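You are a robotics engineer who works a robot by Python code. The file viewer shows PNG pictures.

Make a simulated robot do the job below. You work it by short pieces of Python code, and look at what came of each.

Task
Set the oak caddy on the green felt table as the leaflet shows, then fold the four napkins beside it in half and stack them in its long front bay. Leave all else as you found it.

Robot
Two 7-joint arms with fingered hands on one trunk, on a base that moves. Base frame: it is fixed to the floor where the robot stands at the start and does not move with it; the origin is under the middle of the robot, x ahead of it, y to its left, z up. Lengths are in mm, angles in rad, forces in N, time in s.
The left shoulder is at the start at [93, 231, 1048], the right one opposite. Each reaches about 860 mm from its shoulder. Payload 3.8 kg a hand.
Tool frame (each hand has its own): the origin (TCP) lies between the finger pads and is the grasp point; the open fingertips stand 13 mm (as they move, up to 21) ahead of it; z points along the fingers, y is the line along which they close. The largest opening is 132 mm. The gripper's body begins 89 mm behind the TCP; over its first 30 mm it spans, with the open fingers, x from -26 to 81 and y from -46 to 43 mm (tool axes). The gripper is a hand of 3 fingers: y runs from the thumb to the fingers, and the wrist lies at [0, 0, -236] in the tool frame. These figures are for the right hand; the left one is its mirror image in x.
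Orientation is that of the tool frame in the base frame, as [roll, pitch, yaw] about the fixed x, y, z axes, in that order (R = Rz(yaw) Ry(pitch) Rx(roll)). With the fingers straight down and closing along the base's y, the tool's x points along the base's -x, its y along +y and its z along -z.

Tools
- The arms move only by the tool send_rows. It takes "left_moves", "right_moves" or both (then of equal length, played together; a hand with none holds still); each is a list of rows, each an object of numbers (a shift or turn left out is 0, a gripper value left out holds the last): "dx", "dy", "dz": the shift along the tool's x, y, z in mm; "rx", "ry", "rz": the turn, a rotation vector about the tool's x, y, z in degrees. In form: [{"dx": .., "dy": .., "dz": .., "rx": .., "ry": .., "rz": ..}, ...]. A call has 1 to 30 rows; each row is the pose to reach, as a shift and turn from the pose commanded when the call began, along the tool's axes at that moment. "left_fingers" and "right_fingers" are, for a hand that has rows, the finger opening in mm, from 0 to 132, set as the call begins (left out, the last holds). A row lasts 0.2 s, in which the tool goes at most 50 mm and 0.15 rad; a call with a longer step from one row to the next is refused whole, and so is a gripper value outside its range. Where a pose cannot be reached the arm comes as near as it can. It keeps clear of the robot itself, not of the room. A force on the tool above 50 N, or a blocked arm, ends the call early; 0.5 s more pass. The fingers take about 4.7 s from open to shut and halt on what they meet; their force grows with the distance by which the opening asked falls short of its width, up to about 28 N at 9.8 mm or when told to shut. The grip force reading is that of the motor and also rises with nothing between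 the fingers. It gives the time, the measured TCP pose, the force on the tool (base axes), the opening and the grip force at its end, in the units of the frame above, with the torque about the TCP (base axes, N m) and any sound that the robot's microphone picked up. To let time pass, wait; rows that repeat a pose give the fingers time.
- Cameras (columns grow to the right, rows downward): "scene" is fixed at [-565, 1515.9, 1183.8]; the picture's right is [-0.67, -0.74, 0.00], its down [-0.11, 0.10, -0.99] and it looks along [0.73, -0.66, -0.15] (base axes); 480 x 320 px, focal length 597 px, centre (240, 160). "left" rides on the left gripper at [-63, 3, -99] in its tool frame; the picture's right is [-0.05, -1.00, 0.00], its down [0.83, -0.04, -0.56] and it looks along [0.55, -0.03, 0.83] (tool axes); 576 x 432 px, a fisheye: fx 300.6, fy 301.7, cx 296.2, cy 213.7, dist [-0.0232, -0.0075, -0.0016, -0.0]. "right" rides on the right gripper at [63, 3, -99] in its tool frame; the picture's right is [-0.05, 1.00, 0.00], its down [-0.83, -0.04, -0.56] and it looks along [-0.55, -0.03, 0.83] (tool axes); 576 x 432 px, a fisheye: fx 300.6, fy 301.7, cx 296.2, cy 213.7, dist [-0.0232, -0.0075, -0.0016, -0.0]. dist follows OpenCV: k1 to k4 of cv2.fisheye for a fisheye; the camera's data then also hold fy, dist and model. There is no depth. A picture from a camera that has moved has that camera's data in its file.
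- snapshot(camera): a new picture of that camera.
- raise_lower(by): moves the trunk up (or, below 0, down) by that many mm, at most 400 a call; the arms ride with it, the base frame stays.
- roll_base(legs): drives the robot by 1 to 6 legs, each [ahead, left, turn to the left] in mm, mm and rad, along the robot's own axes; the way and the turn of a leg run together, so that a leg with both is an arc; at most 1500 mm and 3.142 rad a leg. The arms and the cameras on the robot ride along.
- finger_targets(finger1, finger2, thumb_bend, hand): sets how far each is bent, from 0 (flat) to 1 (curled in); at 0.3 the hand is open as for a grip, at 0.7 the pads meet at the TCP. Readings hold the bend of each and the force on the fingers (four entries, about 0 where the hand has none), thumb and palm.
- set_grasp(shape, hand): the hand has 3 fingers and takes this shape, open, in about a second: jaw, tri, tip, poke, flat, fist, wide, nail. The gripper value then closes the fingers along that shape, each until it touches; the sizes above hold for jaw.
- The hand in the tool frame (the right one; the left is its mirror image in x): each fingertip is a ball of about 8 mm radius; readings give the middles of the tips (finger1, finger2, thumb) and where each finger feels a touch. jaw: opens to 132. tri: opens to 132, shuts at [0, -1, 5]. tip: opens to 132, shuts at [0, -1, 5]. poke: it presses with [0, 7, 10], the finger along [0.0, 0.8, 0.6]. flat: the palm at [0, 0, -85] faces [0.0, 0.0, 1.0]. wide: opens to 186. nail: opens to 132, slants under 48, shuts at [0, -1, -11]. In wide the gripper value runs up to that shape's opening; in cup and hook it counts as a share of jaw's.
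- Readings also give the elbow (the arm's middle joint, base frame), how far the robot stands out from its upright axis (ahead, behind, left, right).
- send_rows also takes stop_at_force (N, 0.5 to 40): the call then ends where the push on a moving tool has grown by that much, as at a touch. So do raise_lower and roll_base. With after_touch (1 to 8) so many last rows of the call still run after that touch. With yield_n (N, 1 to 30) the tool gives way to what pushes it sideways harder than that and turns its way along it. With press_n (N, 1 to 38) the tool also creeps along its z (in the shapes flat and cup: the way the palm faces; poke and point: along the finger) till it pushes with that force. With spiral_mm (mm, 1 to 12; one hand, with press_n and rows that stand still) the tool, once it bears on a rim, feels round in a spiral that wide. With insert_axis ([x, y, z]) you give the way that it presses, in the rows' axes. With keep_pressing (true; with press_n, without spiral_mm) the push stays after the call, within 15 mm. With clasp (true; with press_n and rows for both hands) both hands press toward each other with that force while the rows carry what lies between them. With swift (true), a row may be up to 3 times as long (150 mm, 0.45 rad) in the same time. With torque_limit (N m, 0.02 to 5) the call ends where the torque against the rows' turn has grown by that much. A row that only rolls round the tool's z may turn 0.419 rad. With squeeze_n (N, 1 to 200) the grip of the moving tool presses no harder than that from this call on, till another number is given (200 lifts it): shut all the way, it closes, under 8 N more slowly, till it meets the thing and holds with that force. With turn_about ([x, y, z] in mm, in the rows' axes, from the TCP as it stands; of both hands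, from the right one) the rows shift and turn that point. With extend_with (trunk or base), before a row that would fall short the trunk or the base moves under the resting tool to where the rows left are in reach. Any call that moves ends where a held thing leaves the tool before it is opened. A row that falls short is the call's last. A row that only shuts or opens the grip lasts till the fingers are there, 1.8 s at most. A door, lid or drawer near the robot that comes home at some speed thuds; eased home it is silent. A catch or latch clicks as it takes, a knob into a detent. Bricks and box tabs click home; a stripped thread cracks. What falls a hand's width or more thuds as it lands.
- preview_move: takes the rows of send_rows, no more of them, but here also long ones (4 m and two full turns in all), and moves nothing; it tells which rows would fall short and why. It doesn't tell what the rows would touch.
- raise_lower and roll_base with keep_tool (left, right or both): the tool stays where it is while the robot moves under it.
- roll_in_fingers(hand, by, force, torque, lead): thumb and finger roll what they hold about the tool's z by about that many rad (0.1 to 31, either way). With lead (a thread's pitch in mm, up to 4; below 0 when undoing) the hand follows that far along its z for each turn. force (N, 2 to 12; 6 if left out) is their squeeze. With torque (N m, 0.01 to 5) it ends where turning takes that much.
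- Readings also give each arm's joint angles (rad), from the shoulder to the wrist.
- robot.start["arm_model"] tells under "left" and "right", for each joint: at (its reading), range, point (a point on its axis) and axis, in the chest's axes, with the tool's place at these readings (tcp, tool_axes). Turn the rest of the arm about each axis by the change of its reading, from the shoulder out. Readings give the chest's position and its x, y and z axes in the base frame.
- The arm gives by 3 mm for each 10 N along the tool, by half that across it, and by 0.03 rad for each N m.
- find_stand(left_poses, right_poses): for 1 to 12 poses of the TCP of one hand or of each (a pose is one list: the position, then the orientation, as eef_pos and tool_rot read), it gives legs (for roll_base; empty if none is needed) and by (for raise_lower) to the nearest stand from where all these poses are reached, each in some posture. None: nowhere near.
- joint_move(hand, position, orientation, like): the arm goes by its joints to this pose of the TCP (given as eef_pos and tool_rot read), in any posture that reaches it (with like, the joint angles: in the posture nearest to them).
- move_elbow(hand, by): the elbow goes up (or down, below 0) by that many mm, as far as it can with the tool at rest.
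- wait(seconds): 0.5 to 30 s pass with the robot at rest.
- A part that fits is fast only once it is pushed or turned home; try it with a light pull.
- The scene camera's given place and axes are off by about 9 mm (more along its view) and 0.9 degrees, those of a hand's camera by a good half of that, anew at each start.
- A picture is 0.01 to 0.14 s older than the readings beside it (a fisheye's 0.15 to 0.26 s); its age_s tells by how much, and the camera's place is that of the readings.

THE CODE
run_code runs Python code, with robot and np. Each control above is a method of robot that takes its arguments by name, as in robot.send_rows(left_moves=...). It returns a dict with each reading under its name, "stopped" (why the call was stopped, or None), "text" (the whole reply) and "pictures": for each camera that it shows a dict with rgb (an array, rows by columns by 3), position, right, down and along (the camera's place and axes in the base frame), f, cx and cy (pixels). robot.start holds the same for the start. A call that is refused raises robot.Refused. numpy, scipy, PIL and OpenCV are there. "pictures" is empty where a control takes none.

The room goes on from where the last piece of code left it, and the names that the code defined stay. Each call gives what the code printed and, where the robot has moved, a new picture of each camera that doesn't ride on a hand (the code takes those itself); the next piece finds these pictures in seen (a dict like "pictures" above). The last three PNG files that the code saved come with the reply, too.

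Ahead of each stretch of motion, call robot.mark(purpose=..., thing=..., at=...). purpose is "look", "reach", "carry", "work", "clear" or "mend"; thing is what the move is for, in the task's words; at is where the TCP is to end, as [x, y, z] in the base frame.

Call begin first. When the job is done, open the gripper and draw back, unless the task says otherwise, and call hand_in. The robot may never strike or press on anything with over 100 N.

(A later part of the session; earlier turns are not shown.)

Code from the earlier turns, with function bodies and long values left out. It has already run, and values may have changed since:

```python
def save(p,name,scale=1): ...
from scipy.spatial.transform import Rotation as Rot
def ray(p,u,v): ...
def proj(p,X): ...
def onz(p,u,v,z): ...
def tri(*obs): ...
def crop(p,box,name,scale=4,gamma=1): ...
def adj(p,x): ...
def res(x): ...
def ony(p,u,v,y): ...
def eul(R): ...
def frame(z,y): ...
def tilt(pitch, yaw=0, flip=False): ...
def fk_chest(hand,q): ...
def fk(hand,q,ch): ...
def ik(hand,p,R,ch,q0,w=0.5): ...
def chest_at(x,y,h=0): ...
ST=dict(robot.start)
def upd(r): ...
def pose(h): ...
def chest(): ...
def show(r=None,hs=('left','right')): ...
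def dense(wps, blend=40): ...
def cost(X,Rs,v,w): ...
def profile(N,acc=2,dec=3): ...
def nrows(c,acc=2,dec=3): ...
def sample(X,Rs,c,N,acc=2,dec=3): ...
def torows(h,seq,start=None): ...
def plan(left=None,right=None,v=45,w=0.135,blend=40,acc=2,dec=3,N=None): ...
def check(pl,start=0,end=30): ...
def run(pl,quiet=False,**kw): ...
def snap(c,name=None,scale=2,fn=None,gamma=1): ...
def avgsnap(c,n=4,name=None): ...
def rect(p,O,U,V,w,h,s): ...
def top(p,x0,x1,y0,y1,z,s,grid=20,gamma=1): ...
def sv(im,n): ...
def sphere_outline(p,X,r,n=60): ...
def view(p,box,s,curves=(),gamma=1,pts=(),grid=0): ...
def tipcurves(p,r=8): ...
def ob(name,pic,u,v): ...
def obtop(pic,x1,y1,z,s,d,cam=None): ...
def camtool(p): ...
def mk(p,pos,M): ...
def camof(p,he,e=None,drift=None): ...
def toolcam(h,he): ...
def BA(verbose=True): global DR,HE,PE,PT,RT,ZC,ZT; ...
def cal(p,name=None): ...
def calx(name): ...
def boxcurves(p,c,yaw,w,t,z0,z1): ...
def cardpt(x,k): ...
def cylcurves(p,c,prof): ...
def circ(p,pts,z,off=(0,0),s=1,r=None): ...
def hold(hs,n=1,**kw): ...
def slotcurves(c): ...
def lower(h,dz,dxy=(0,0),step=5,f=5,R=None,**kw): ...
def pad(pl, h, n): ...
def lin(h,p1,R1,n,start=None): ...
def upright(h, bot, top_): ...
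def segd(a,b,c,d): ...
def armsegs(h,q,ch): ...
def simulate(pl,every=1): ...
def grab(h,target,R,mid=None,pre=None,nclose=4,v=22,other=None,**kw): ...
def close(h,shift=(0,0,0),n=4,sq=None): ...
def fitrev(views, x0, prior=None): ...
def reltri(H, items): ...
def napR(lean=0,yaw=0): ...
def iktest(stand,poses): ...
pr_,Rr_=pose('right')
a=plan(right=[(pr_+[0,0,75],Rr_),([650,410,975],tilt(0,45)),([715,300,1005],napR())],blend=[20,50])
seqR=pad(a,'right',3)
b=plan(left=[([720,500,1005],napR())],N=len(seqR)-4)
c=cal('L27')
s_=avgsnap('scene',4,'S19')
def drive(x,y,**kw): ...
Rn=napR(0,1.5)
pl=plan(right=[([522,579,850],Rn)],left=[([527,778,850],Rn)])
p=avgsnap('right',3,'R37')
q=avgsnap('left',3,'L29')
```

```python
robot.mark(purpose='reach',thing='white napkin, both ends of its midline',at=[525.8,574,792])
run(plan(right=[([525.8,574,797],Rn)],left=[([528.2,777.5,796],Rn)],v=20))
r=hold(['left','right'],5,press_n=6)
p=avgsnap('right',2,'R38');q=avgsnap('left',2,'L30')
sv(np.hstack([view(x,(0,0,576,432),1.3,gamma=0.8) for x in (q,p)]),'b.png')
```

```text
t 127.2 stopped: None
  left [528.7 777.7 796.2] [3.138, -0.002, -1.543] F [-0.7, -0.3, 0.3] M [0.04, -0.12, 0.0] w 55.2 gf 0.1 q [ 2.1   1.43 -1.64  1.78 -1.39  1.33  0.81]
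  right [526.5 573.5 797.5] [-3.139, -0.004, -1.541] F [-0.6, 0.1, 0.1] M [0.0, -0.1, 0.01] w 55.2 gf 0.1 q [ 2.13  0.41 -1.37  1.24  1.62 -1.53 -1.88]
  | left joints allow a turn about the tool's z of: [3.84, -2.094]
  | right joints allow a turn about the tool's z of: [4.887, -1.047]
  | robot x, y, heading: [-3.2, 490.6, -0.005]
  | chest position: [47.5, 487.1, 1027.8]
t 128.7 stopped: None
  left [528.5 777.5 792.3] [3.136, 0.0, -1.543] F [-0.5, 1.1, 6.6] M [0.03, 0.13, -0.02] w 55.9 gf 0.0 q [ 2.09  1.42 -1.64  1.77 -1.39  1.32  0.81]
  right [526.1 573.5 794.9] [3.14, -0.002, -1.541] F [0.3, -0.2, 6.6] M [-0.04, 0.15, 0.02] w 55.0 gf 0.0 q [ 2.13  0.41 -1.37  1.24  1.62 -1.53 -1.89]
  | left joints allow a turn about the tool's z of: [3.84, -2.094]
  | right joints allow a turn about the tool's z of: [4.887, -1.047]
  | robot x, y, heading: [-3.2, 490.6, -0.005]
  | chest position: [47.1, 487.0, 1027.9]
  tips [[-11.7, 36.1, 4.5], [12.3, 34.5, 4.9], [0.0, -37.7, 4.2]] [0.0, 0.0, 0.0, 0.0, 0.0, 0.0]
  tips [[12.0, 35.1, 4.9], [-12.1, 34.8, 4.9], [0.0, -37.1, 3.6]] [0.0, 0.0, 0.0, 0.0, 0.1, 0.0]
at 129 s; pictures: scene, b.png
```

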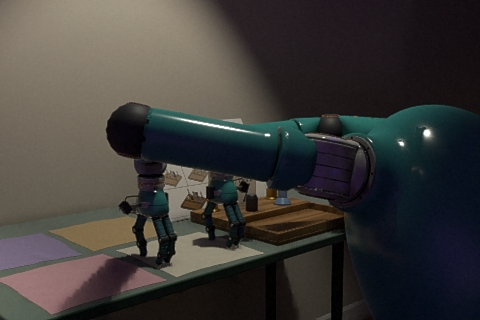

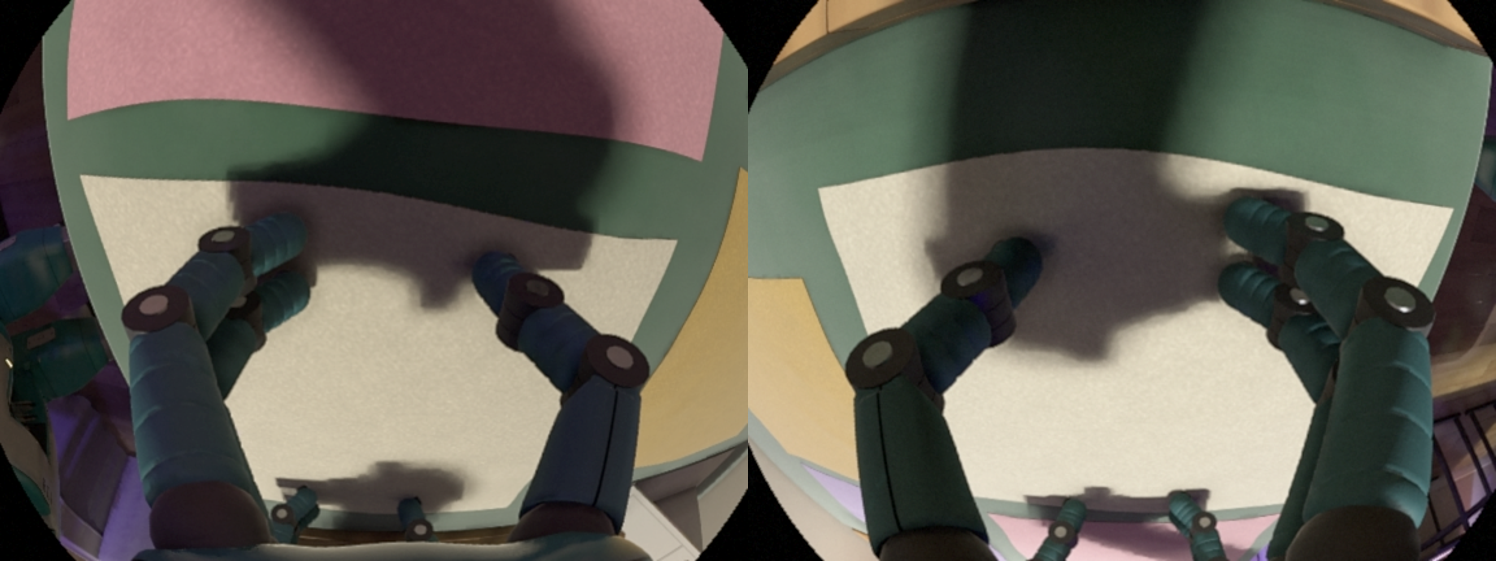

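```python
def roty(deg): return Rot.from_euler('y',np.radians(deg)).as_matrix()
pl={h:[(pose(h)[0],roty(0.5)@pose(h)[1])]+[(pose(h)[0],roty(1.0)@pose(h)[1])]*3 for h in('left','right')}
robot.mark(purpose='work',thing='white napkin: pinch up its midline',at=[526,574,794])
r=run(pl,press_n=7)
```

```text
t 129.8 stopped: None
  left [528.7 777.5 792.2] [3.129, -0.003, -1.543] F [-0.6, 0.8, 6.8] M [0.06, 0.04, -0.04] w 56.1 gf 0.1 q [ 2.09  1.42 -1.64  1.76 -1.38  1.33  0.8 ]
  right [526.4 573.4 794.6] [3.127, 0.0, -1.541] F [0.1, 0.0, 6.7] M [-0.07, 0.0, 0.02] w 55.7 gf 0.0 q [ 2.13  0.41 -1.36  1.23  1.62 -1.54 -1.9 ]
  | left joints allow a turn about the tool's z of: [3.665, -2.269]
  | right joints allow a turn about the tool's z of: [4.887, -1.047]
  | robot x, y, heading: [-3.2, 490.6, -0.005]
  | chest position: [47.1, 487.0, 1027.9]
at 130 s; pictures: scene
```

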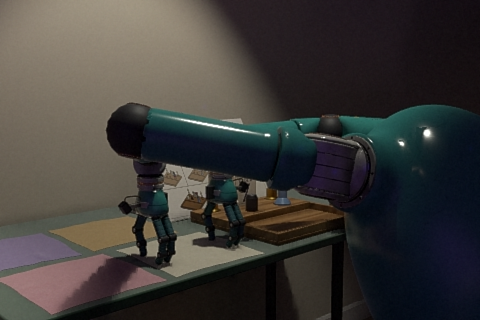

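```python
ramp=[0.4,0.5,0.6,0.7,0.8,1.0,1.2,1.4,1.6,1.8,1.8,1.8]
pl={h:[(pose(h)[0],roty(a)@pose(h)[1]) for a in ramp] for h in('left','right')}
r=run(pl,press_n=7,left_fingers=0,right_fingers=0,squeeze_n=22)
for h in('left','right'):print(ST[h+'_fingertips'],ST[h+'_finger forces'])
p=avgsnap('right',2,'R39');q=avgsnap('left',2,'L31');s_=avgsnap('scene',3,'S20')
sv(np.hstack([view(x,(0,0,576,432),1.3,gamma=0.8) for x in (q,p)]),'b.png');sv(view(s_,(100,190,300,300),6,gamma=0.7),'c.png')
```

```text
t 132.7 stopped: None
  left [530.7 776.6 793. ] [3.106, -0.002, -1.536] F [1.9, 0.0, 5.8] M [0.07, -0.32, -0.02] w 17.4 gf 22.6 q [ 2.09  1.4  -1.64  1.73 -1.36  1.35  0.79]
  right [526.9 573.5 794.7] [3.105, 0.002, -1.546] F [1.8, -0.1, 5.3] M [0.05, -0.29, 0.03] w 17.2 gf 21.5 q [ 2.12  0.4  -1.36  1.19  1.64 -1.55 -1.92]
  | left joints allow a turn about the tool's z of: [3.665, -2.269]
  | right joints allow a turn about the tool's z of: [4.887, -1.047]
  | robot x, y, heading: [-3.2, 490.6, -0.005]
  | chest position: [47.2, 486.9, 1027.9]
[[-11.7, 2.4, 4.9], [11.7, 0.5, 4.5], [-0.2, -32.0, 4.5]] [0.0, 0.1, 0.1, 0.0, 0.0, 0.0]
[[12.2, 0.0, 4.3], [-12.3, -1.5, 4.6], [0.2, -30.4, 2.5]] [0.0, 0.0, 0.0, 0.0, 0.0, 0.1]
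at 134 s; pictures: scene, b.png, c.png
```

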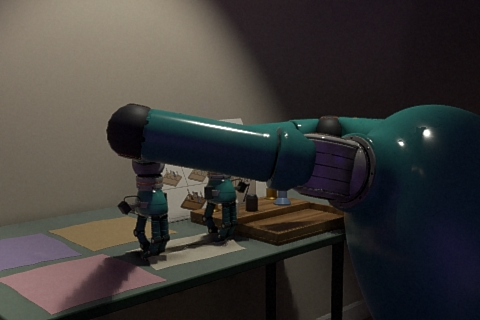

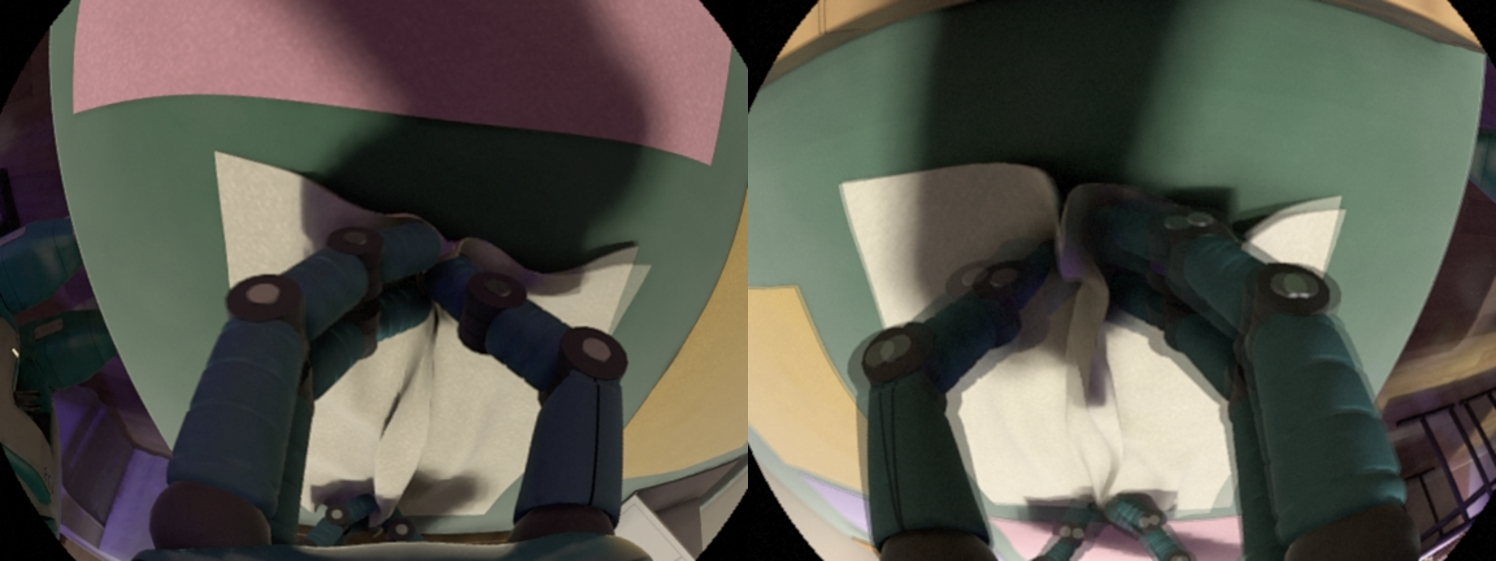

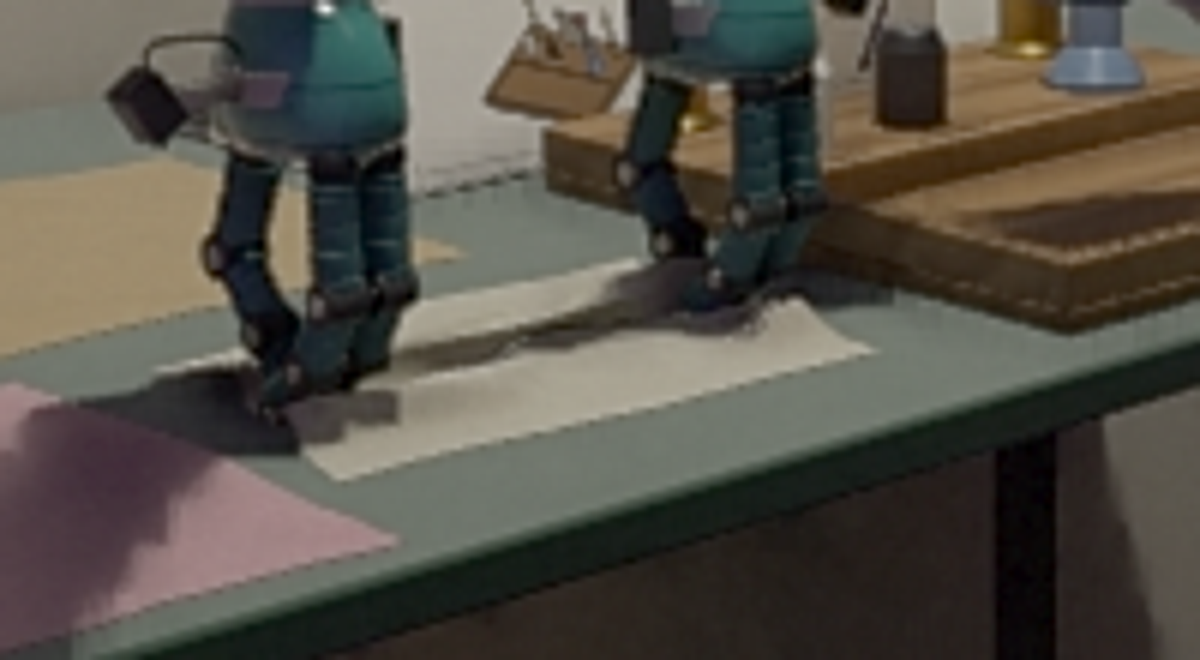

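```python
r=upd(robot.snapshot(camera='scene'));print(r['text'])
p=avgsnap('right',2,'R39');q=avgsnap('left',2,'L31');s_=avgsnap('scene',3,'S20')
sv(view(q,(100,50,550,432),2.6,gamma=0.6),'a.png');sv(view(p,(30,50,480,432),2.6,gamma=0.6),'b.png')
```

```text
taken
at 134 s; pictures: a.png, b.png
```

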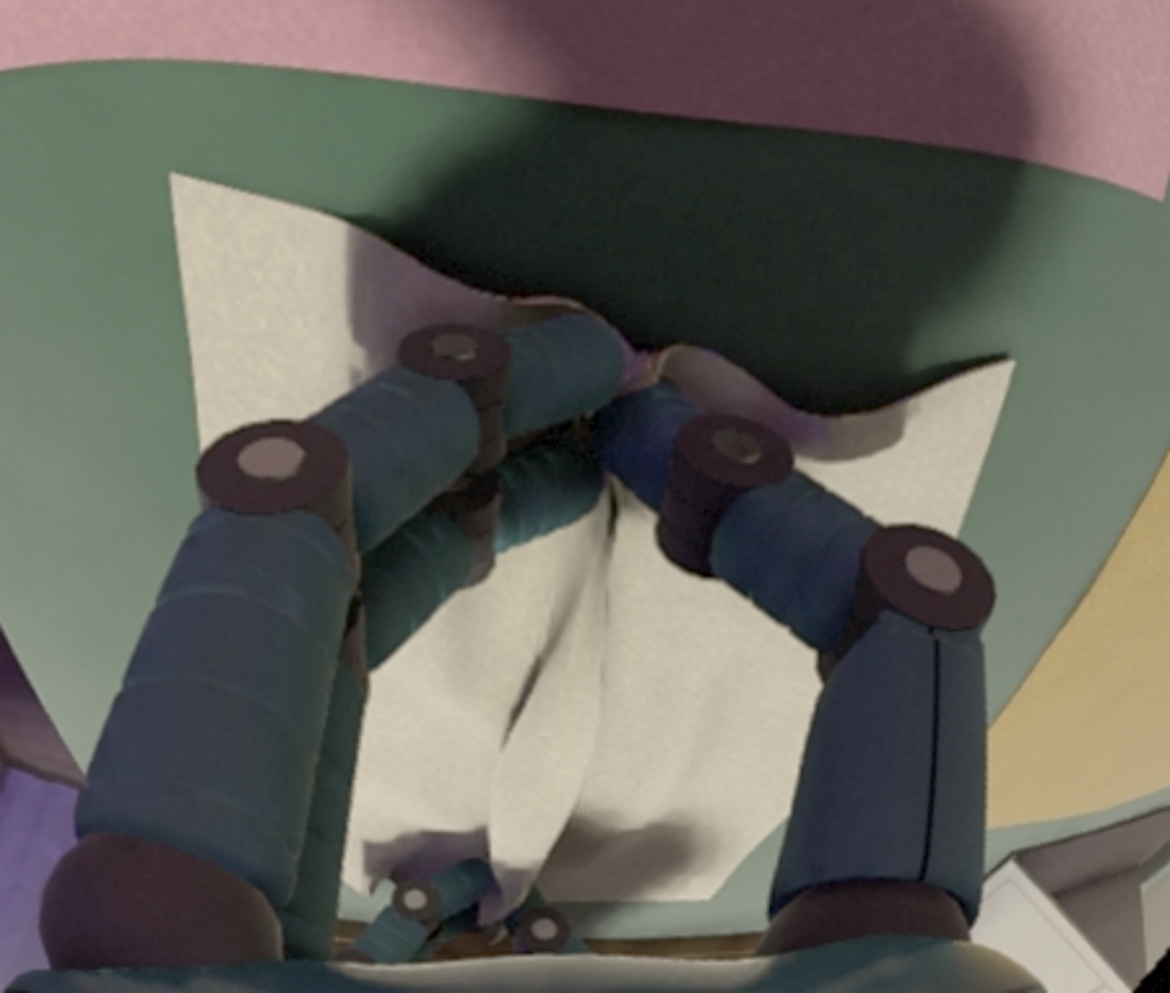

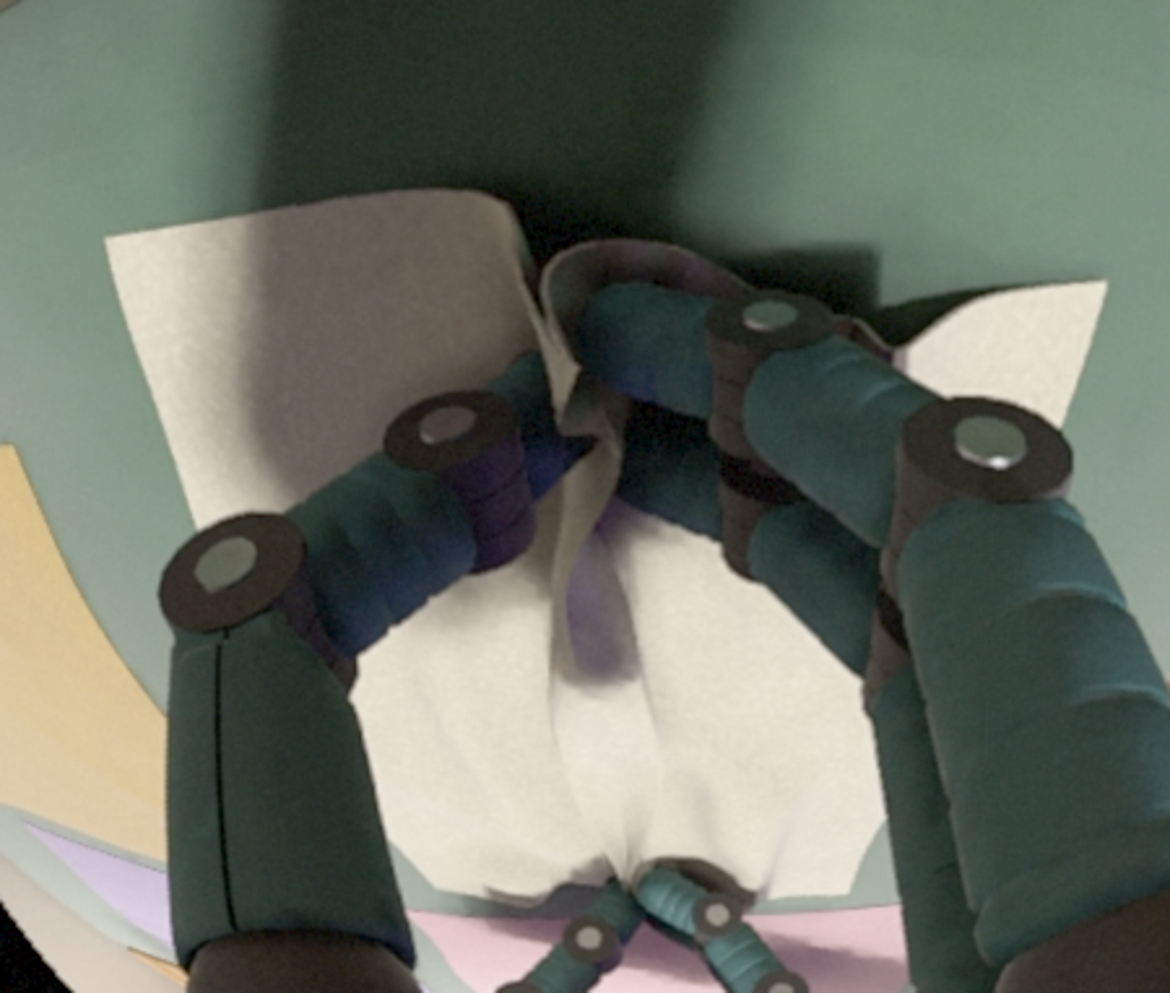

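```python
pl_,Rl_=pose('left');pr_,Rr_=pose('right')
pl=plan(right=[([524,574,935],napR(0,1))],left=[([526,779,933],napR(0,1))],v=22,acc=4)
robot.mark(purpose='work',thing='white napkin: lift by the midline to fold it in half',at=[524,574,935])
r=run(pl)
for h in('left','right'):print(ST[h+'_fingertips'],ST[h+'_finger forces'])
p=avgsnap('right',2,'R40');q=avgsnap('left',2,'L32');s_=avgsnap('scene',2,'S21')
sv(np.hstack([view(x,(0,0,576,432),1.3,gamma=0.7) for x in (q,p)]),'b.png');sv(view(s_,(100,160,300,290),6,gamma=0.7),'c.png')
```

```text
t 136.2 stopped: None
  left [526.3 779.3 930.1] [3.133, -0.001, -1.56] F [-0.8, -2.7, 0.1] M [0.03, -0.14, -0.05] w 7.3 gf 22.2 q [ 2.32  1.46 -1.54  1.69 -1.24  1.64  0.75]
  right [525.1 575.3 932.4] [3.121, 0.0, -1.547] F [-0.3, 2.8, -0.1] M [-0.05, -0.06, 0.05] w 8.1 gf 21.4 q [ 2.33  0.42 -1.26  1.11  1.76 -1.75 -1.94]
  | left joints allow a turn about the tool's z of: [3.665, -2.269]
  | right joints allow a turn about the tool's z of: [5.061, -1.047]
  | robot x, y, heading: [-3.2, 490.6, -0.005]
  | chest position: [47.5, 487.2, 1027.4]
[[-12.1, -6.8, 1.1], [12.4, -7.4, 2.0], [0.4, -18.9, 2.2]] [0.0, 0.0, 0.0, 0.0, 0.0, 0.0]
[[11.5, -8.9, 0.3], [-12.2, -6.0, 1.3], [0.8, -20.1, 2.5]] [0.0, 0.1, 0.0, 0.1, 0.1, 0.1]
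at 138 s; pictures: scene, b.png, c.png
```

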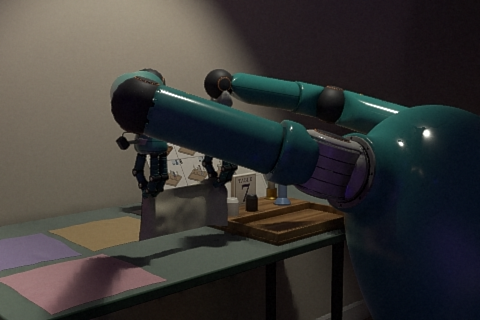

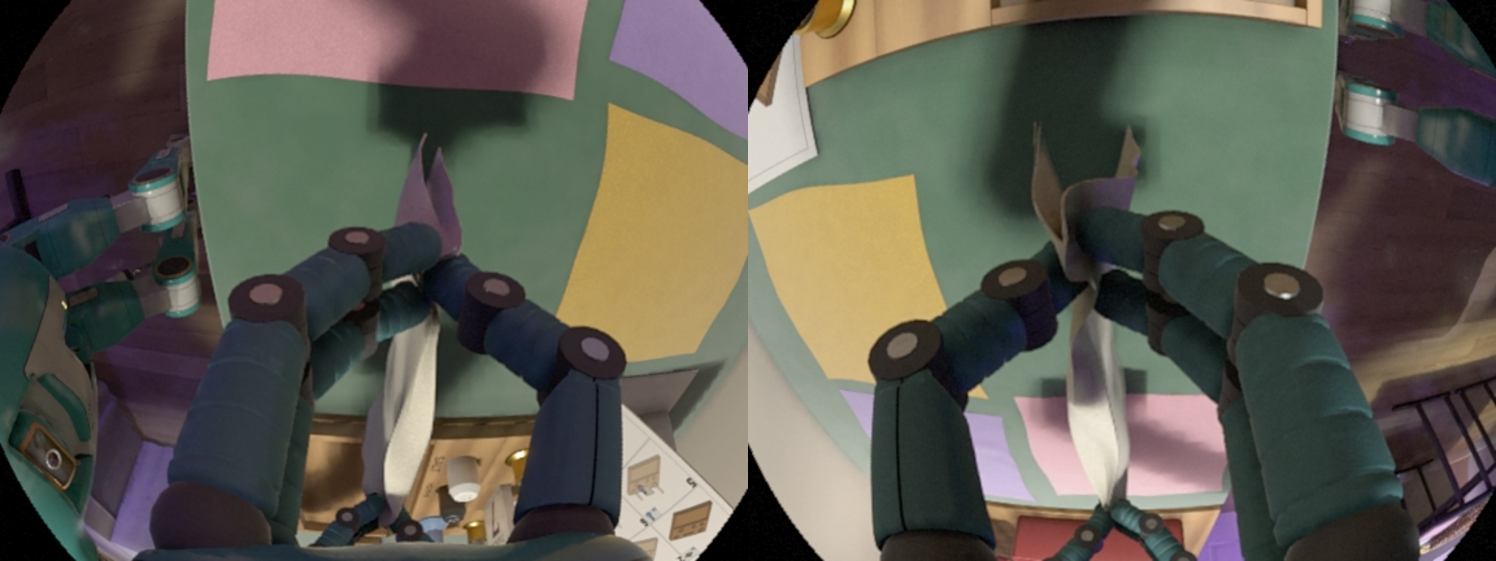

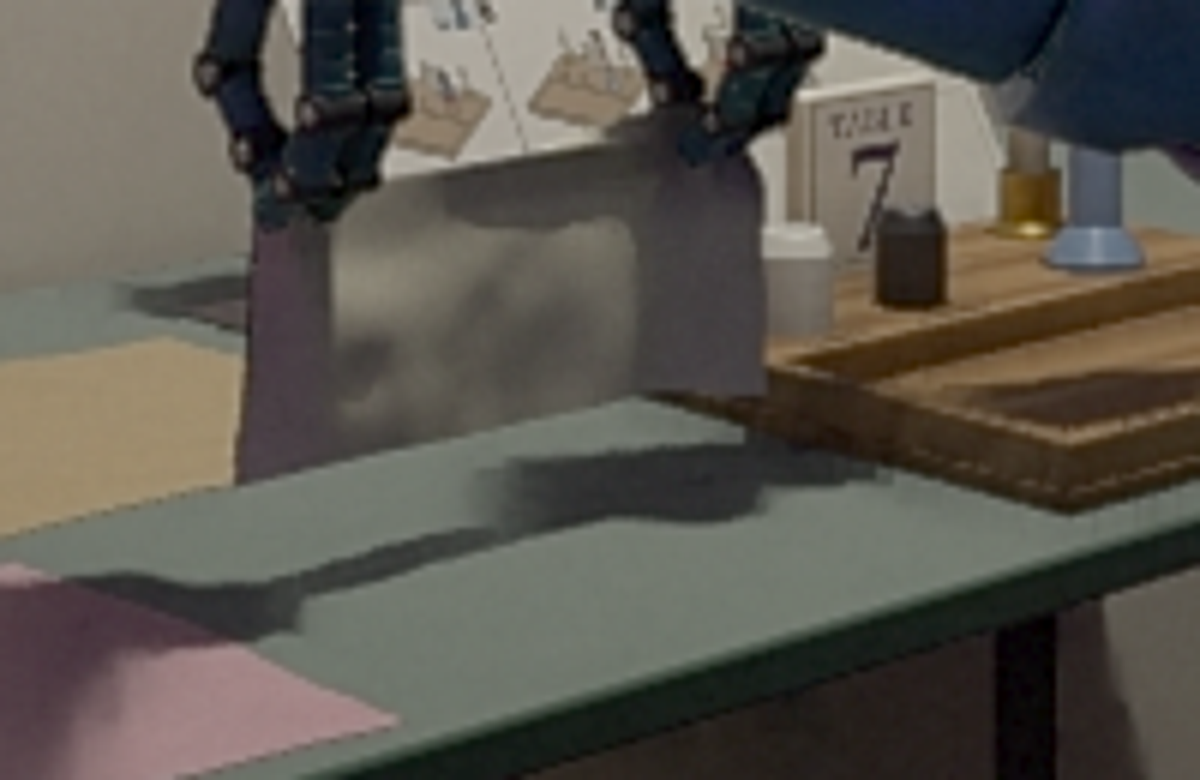

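```python
p=avgsnap('right',3,'R40');q=avgsnap('left',3,'L32');s_=avgsnap('scene',3,'S21')
cs=camof(s_,HE['scene'],None,DR)
print('scene corners',ony(cs,100+235/6,160+485/6,803),ony(cs,100+767/6,160+397/6,548),ony(cs,100+640/6,160+396/6,600))
print('L',tri((cal(q),424/1.3,133/1.3),(cs,100+235/6,160+485/6)),tri((cal(q),440/1.3,148/1.3),(cs,100+235/6,160+485/6)))
print('R',tri((cal(p),(1129-749)/1.3,126/1.3),(cs,100+767/6,160+397/6)))
for z in (815,825): print(z,onz(cal(p),(1037-749)/1.3,122/1.3,z),onz(cal(p),(1129-749)/1.3,126/1.3,z),onz(cal(q),424/1.3,133/1.3,z),onz(cal(q),440/1.3,148/1.3,z))
sv(np.hstack([view(q,(250,80,400,330),4,gamma=0.6),view(p,(200,80,350,330),4,gamma=0.6)]),'a.png')
sv(np.hstack([top(cal(x),390,770,380,560,812.3,3,grid=20,gamma=0.8) for x in (q,p)]),'b.png')
```

```text
scene corners [545.24 803.   825.82] [535.39 548.   816.76] [555.55 600.   822.51]
L (array([542.8 , 804.52, 826.62]), [0.0, 0.0]) (array([553.38, 796.74, 823.12]), [0.9, 0.9])
R (array([526.84, 556.44, 819.95]), [0.7, 0.7])
815 [578.77 552.52 815.  ] [527.38 558.04 815.  ] [544.02 802.06 815.  ] [554.17 793.92 815.  ]
825 [576.3  550.66 825.  ] [527.3  555.92 825.  ] [542.96 804.16 825.  ] [552.65 796.39 825.  ]
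at 144 s; pictures: a.png, b.png
```

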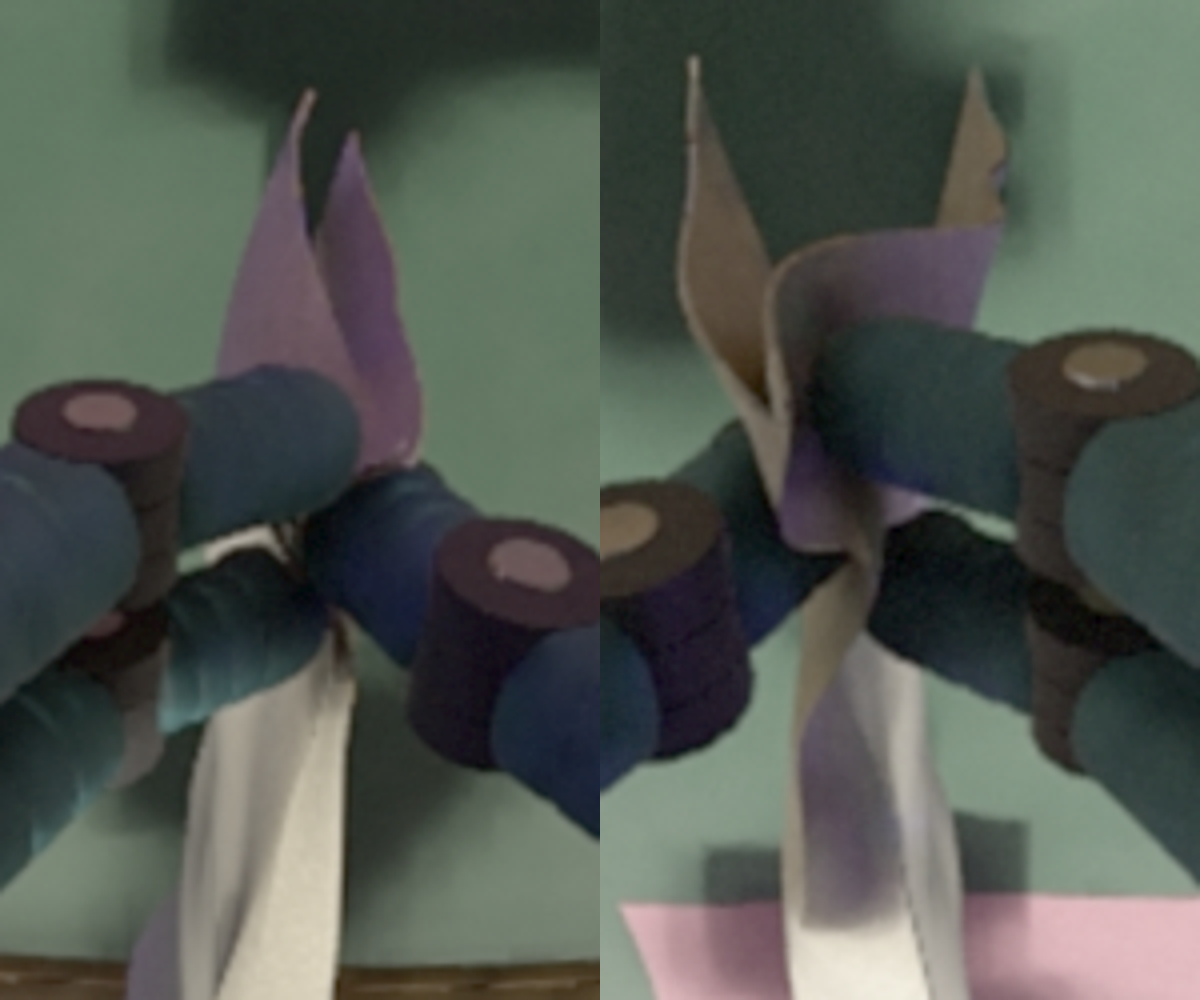

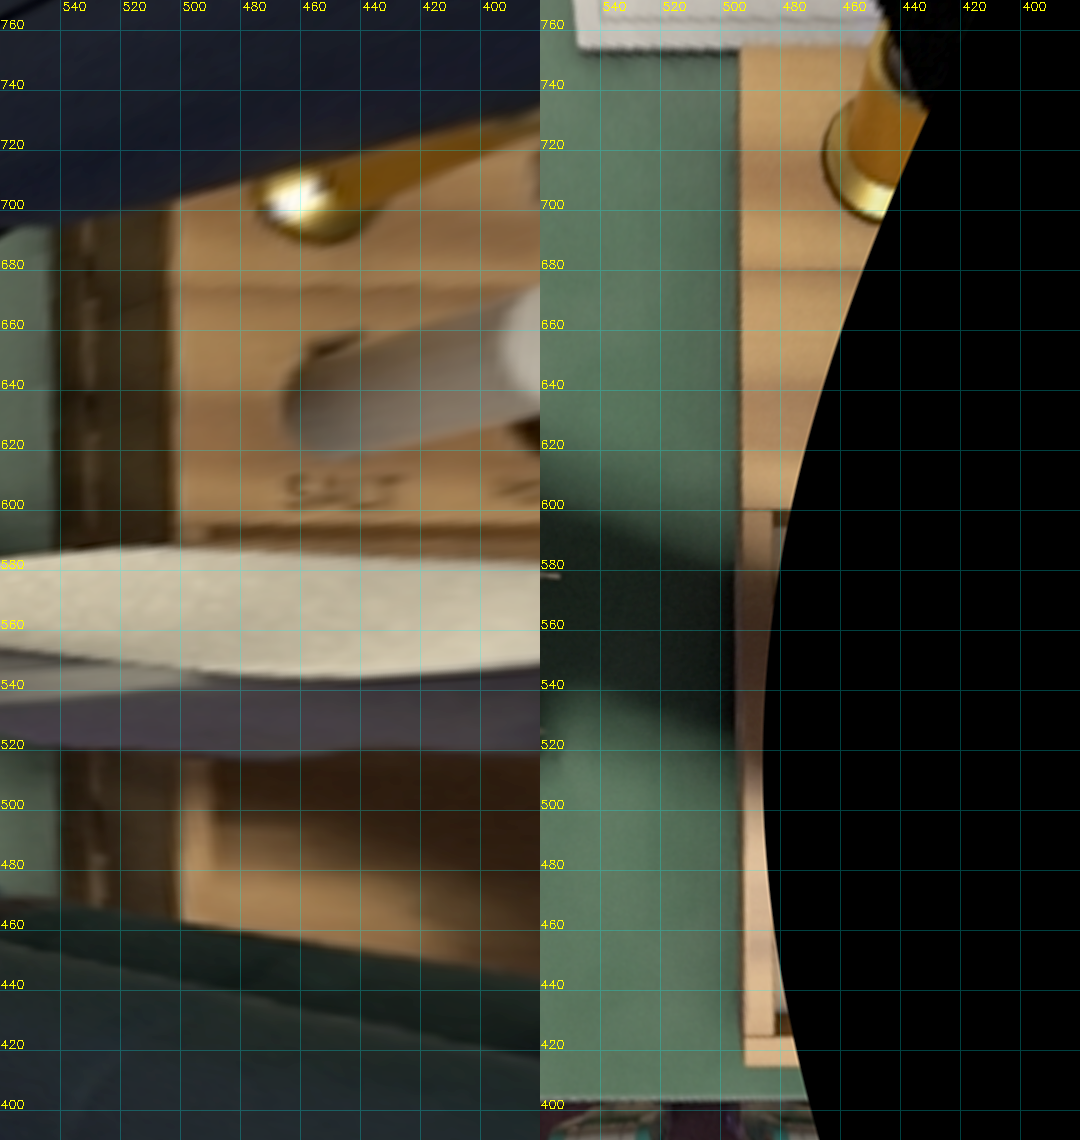

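```python
print('rose',onz(cal('R36'),895/2,100/2,951),tri((cal('R36'),895/2,100/2),(cal('L28'),433/2,732/2)))
def pinchpt(h):
    T=np.array(ST[h+'_fingertips']);return np.array([0,((T[0,1]+T[1,1])/2+T[2,1])/2,2.0])
def atP(P,R,off): return (np.array(P,float)-R@off,R)
offs={h:pinchpt(h) for h in('left','right')};print(offs)
Pn={h:pose(h)[0]+pose(h)[1]@offs[h] for h in offs};print(Pn)
sep=Pn['left'][1]-Pn['right'][1]-1.0;yc=322.0
ys={'right':yc-sep/2,'left':yc+sep/2};dzs={'right':0,'left':-2.3}
wp={h:[atP([545,ys[h]+250,943+dzs[h]],napR(6),offs[h]),atP([552,ys[h]+30,943+dzs[h]],napR(17),offs[h]),atP([566,ys[h],930+dzs[h]],napR(20),offs[h])] for h in ys}
pl=plan(**wp,v=32,acc=4,dec=5,blend=40);check(pl)
print(np.array([pl['left'][i][0]-pl['right'][i][0] for i in range(len(pl['left']))]).round(1)[::2])
```

```text
rose [634.25 240.26 951.  ] (array([634.03, 240.32, 948.04]), [1.1, 1.1])
{'left': array([  0., -13.,   2.]), 'right': array([  0.  , -13.78,   2.  ])}
{'left': array([539.28, 779.44, 927.99]), 'right': array([538.83, 575.63, 930.12])}
rows 16 preview: every row is in reach
left fingertips at the last pose, as now bent (base frame): [[560.0, 436.0, 925.0], [560.0, 412.0, 924.0], [572.0, 424.0, 929.0]]
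right fingertips at the last pose, as now bent (base frame): [[560.0, 207.0, 928.0], [558.0, 231.0, 927.0], [571.0, 219.0, 932.0]]
[[  1.2 204.   -2.3]
 [  1.  203.9  -2.3]
 [  0.8 203.7  -2.3]
 [  0.7 203.5  -2.2]
 [  0.7 203.3  -2.1]
 [  0.7 203.1  -2.1]
 [  0.7 202.9  -2. ]
 [  0.7 202.8  -2. ]]
at 149 s; pictures: scene
```

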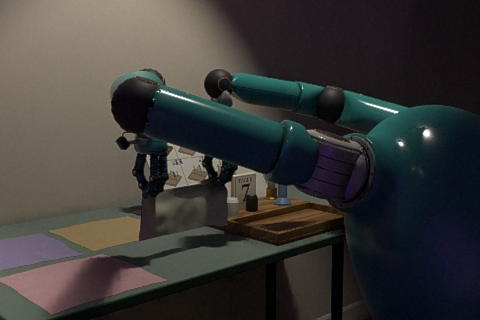

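```python
robot.mark(purpose='carry',thing='folded white napkin to the front bay',at=list(wp['right'][-1][0]))
r=run(pl)
p=avgsnap('right',1,'R41');q=avgsnap('left',1,'L33');s_=avgsnap('scene',1,'S22')
sv(np.hstack([view(x,(0,0,576,432),1.3,gamma=0.7) for x in (q,p)]),'b.png');sv(view(s_,(180,140,380,270),6,gamma=0.6),'c.png')
sv(np.hstack([top(cal(q),390,680,330,540,812.3,3,grid=20,gamma=0.8),top(cal(p),390,680,110,320,812.3,3,grid=20,gamma=0.8)]),'a.png')
```

```text
t 152.4 stopped: None
  left [553.1 423.4 923.7] [-2.799, -0.001, -1.569] F [-0.1, -2.1, 0.4] M [0.05, 0.0, -0.02] w 7.3 gf 21.6 q [ 2.46  0.61 -1.52  1.51 -1.52  1.43  1.44]
  right [551.5 219.7 926.8] [-2.789, -0.002, -1.571] F [-0.3, 2.3, 0.1] M [-0.08, -0.03, 0.01] w 6.8 gf 21.9 q [ 2.02  1.5  -1.15  1.96  1.55 -1.49 -2.19]
  | left joints allow a turn about the tool's z of: [4.363, -1.571]
  | right joints allow a turn about the tool's z of: [5.061, -0.698]
  | robot x, y, heading: [-3.3, 490.6, -0.005]
  | chest position: [47.5, 487.0, 1028.5]
at 153 s; pictures: scene, b.png, c.png, a.png
```

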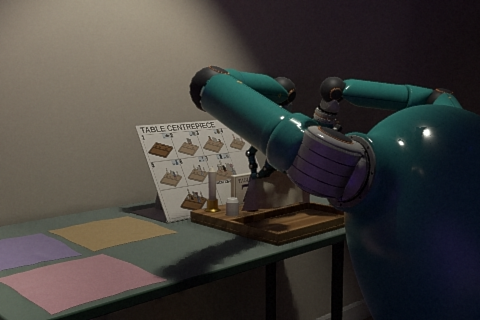

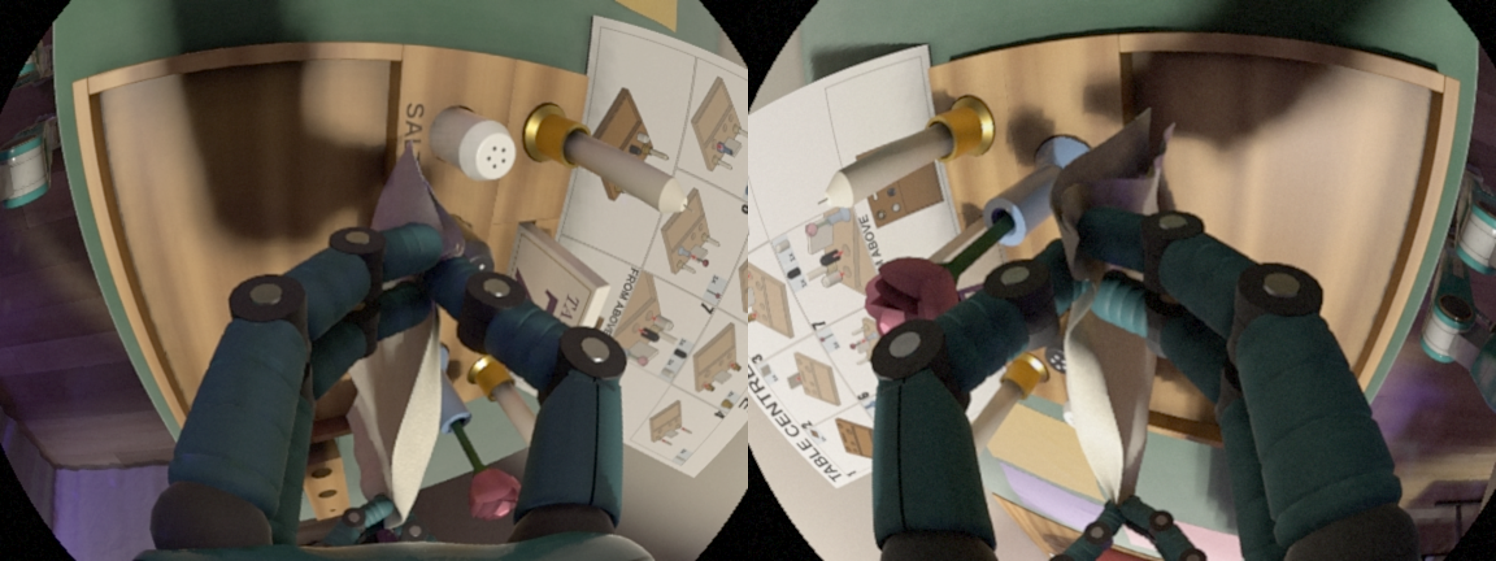

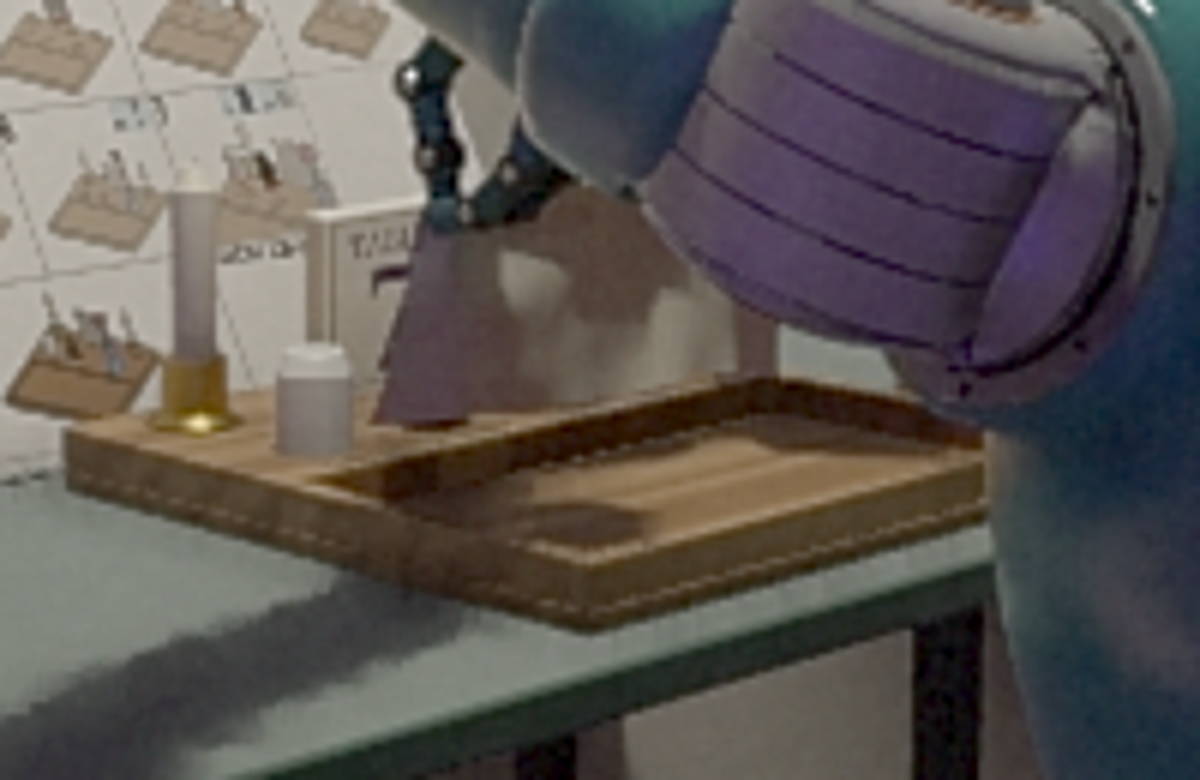

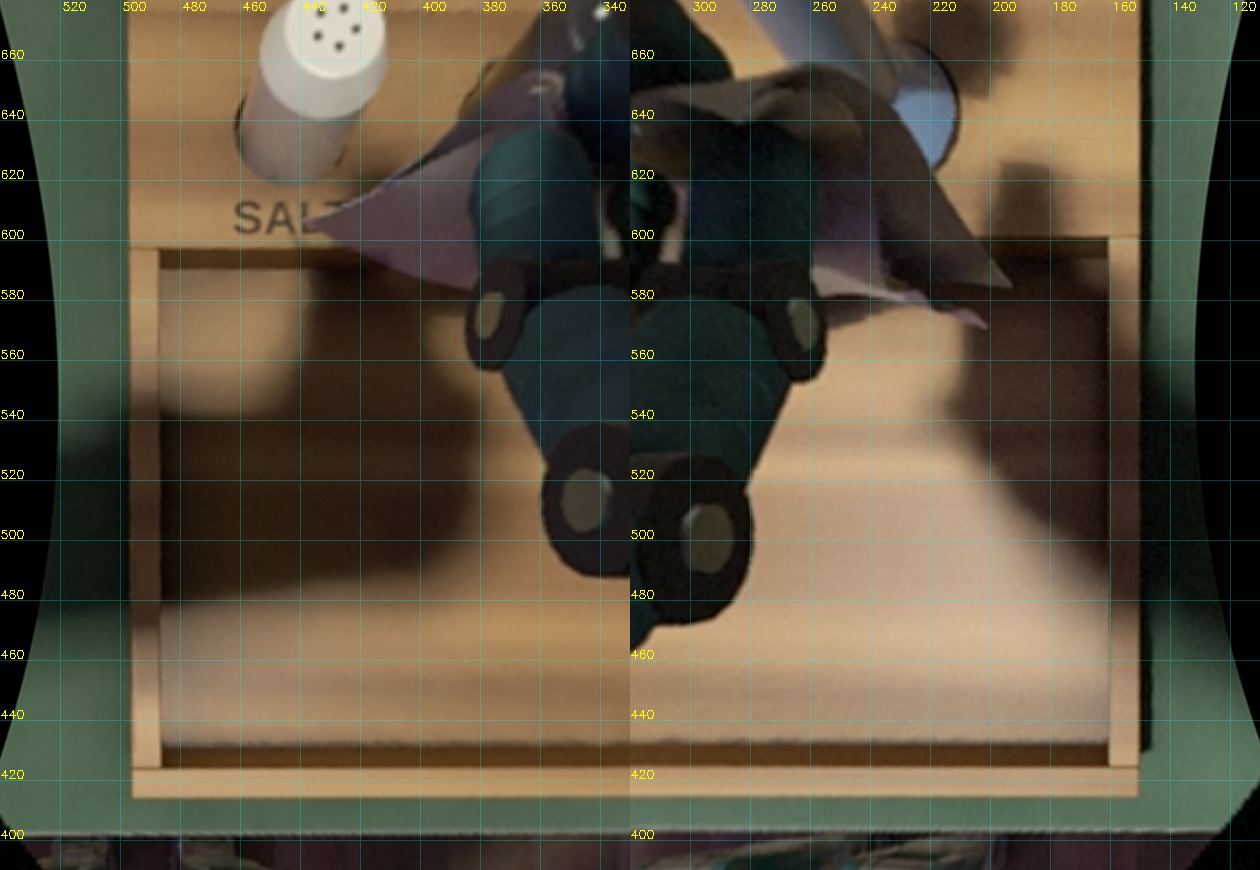

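```python
def laypath(pts,ys,dzs,offs,dx={'left':0,'right':0}):
    return {h:[atP([x+dx[h],ys[h],z+dzs[h]],napR(l),offs[h]) for x,z,l in pts] for h in ys}
ys={'right':219.7,'left':422.7};dzs={'right':0,'left':-2}
wp=laypath([(558,908,20),(540,880,20),(508,848,18),(468,822,14)],ys,dzs,offs)
pl=plan(**wp,v=15,acc=2,dec=3,blend=20);check(pl)
robot.mark(purpose='carry',thing='folded white napkin: lay it in the front bay',at=list(wp['right'][-1][0]))
r=run(pl)
p=avgsnap('right',1,'R42');q=avgsnap('left',1,'L34');s_=avgsnap('scene',1,'S23')
sv(np.hstack([view(x,(0,0,576,432),1.3,gamma=0.7) for x in (q,p)]),'b.png');sv(view(s_,(200,160,380,270),6,gamma=0.6),'c.png')
```

```text
rows 13 preview: every row is in reach
left fingertips at the last pose, as now bent (base frame): [[462.0, 435.0, 820.0], [462.0, 411.0, 819.0], [474.0, 423.0, 822.0]]
right fingertips at the last pose, as now bent (base frame): [[462.0, 208.0, 821.0], [462.0, 232.0, 820.0], [474.0, 220.0, 823.0]]
t 155.9 stopped: None
  left [454.6 423.3 819.4] [-2.892, 0.005, -1.576] F [-0.1, -2.2, 0.3] M [0.06, -0.02, -0.02] w 7.3 gf 22.3 q [ 2.36  0.59 -1.6   1.84 -1.59  1.34  1.77]
  right [455.2 219.9 820.3] [-2.889, 0.005, -1.567] F [-0.3, 2.1, -0.1] M [-0.05, -0.05, 0.03] w 7.0 gf 22.2 q [ 1.84  1.64 -1.25  2.31  1.46 -1.32 -1.99]
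  | left joints allow a turn about the tool's z of: [4.712, -1.222]
  | right joints allow a turn about the tool's z of: [4.887, -0.873]
  | robot x, y, heading: [-3.2, 490.6, -0.005]
  | chest position: [47.7, 487.0, 1027.5]
at 156 s; pictures: scene, b.png, c.png
```

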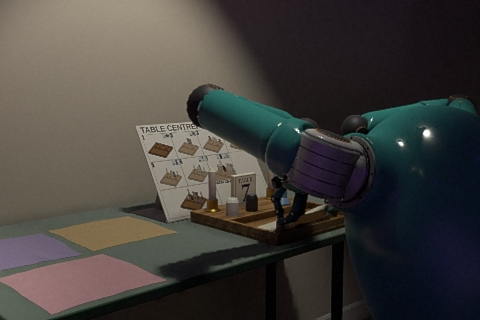

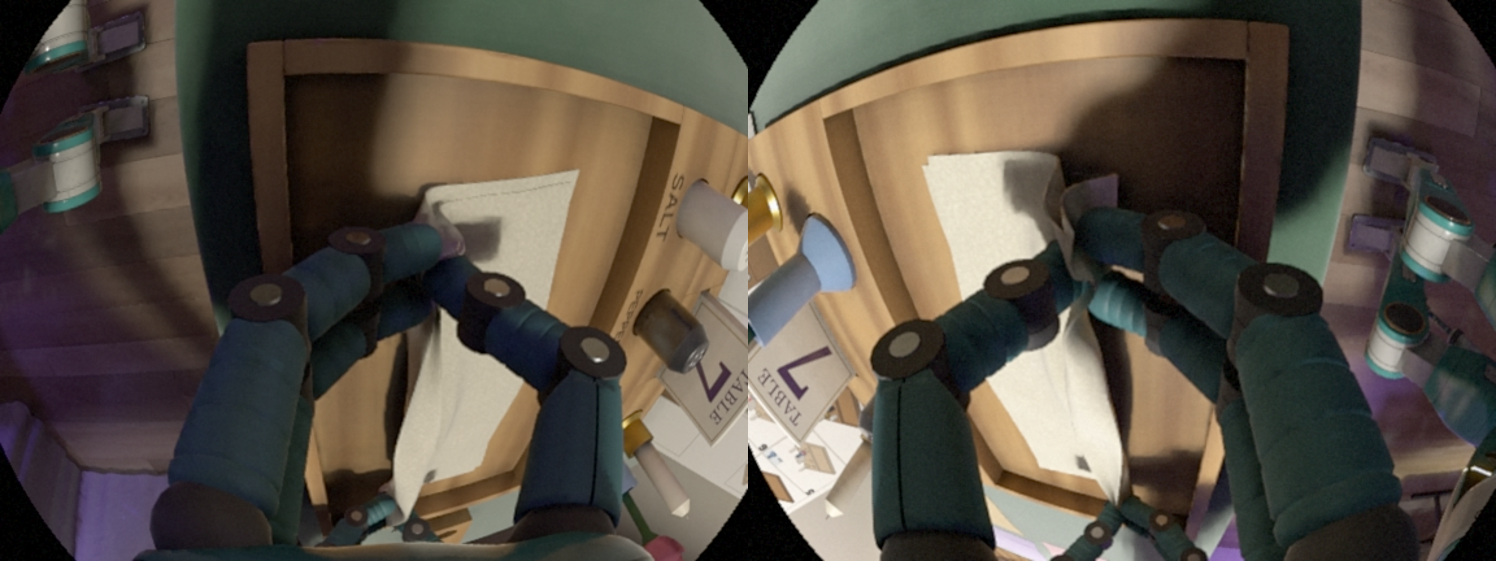

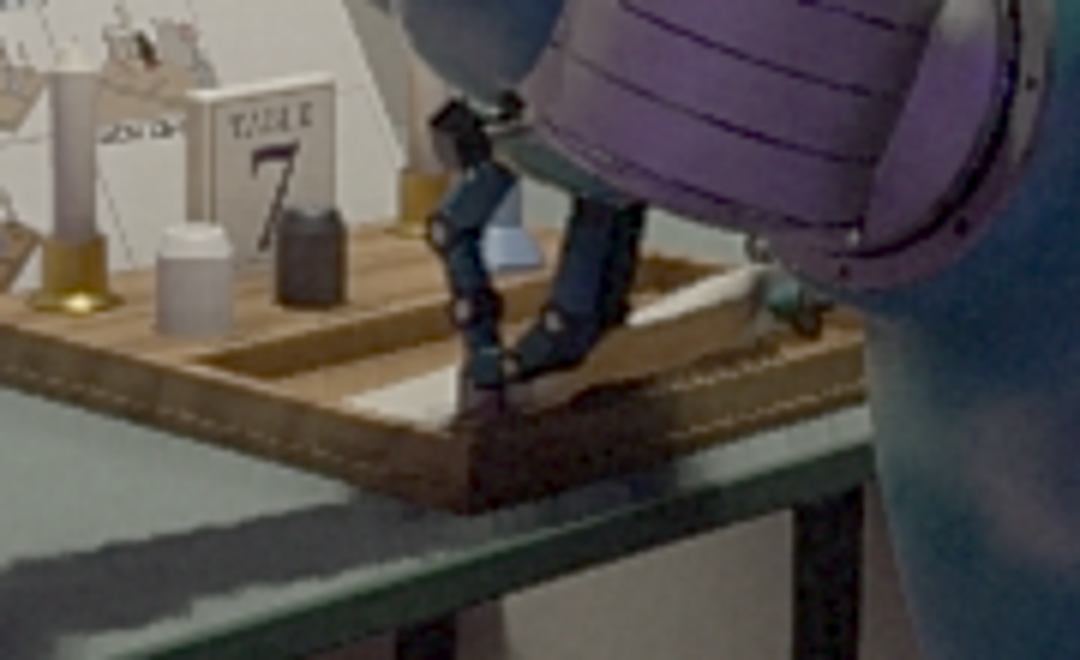

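```python
sv(np.hstack([top(cal(q),400,620,330,510,794,4,grid=20,gamma=0.7),top(cal(p),400,620,140,320,794,4,grid=20,gamma=0.7)]),'a.png')
sv(np.hstack([view(q,(270,110,460,400),3.5,gamma=0.6),view(p,(120,100,310,390),3.5,gamma=0.6)]),'b.png')
```

```text
at 156 s; pictures: a.png, b.png
```

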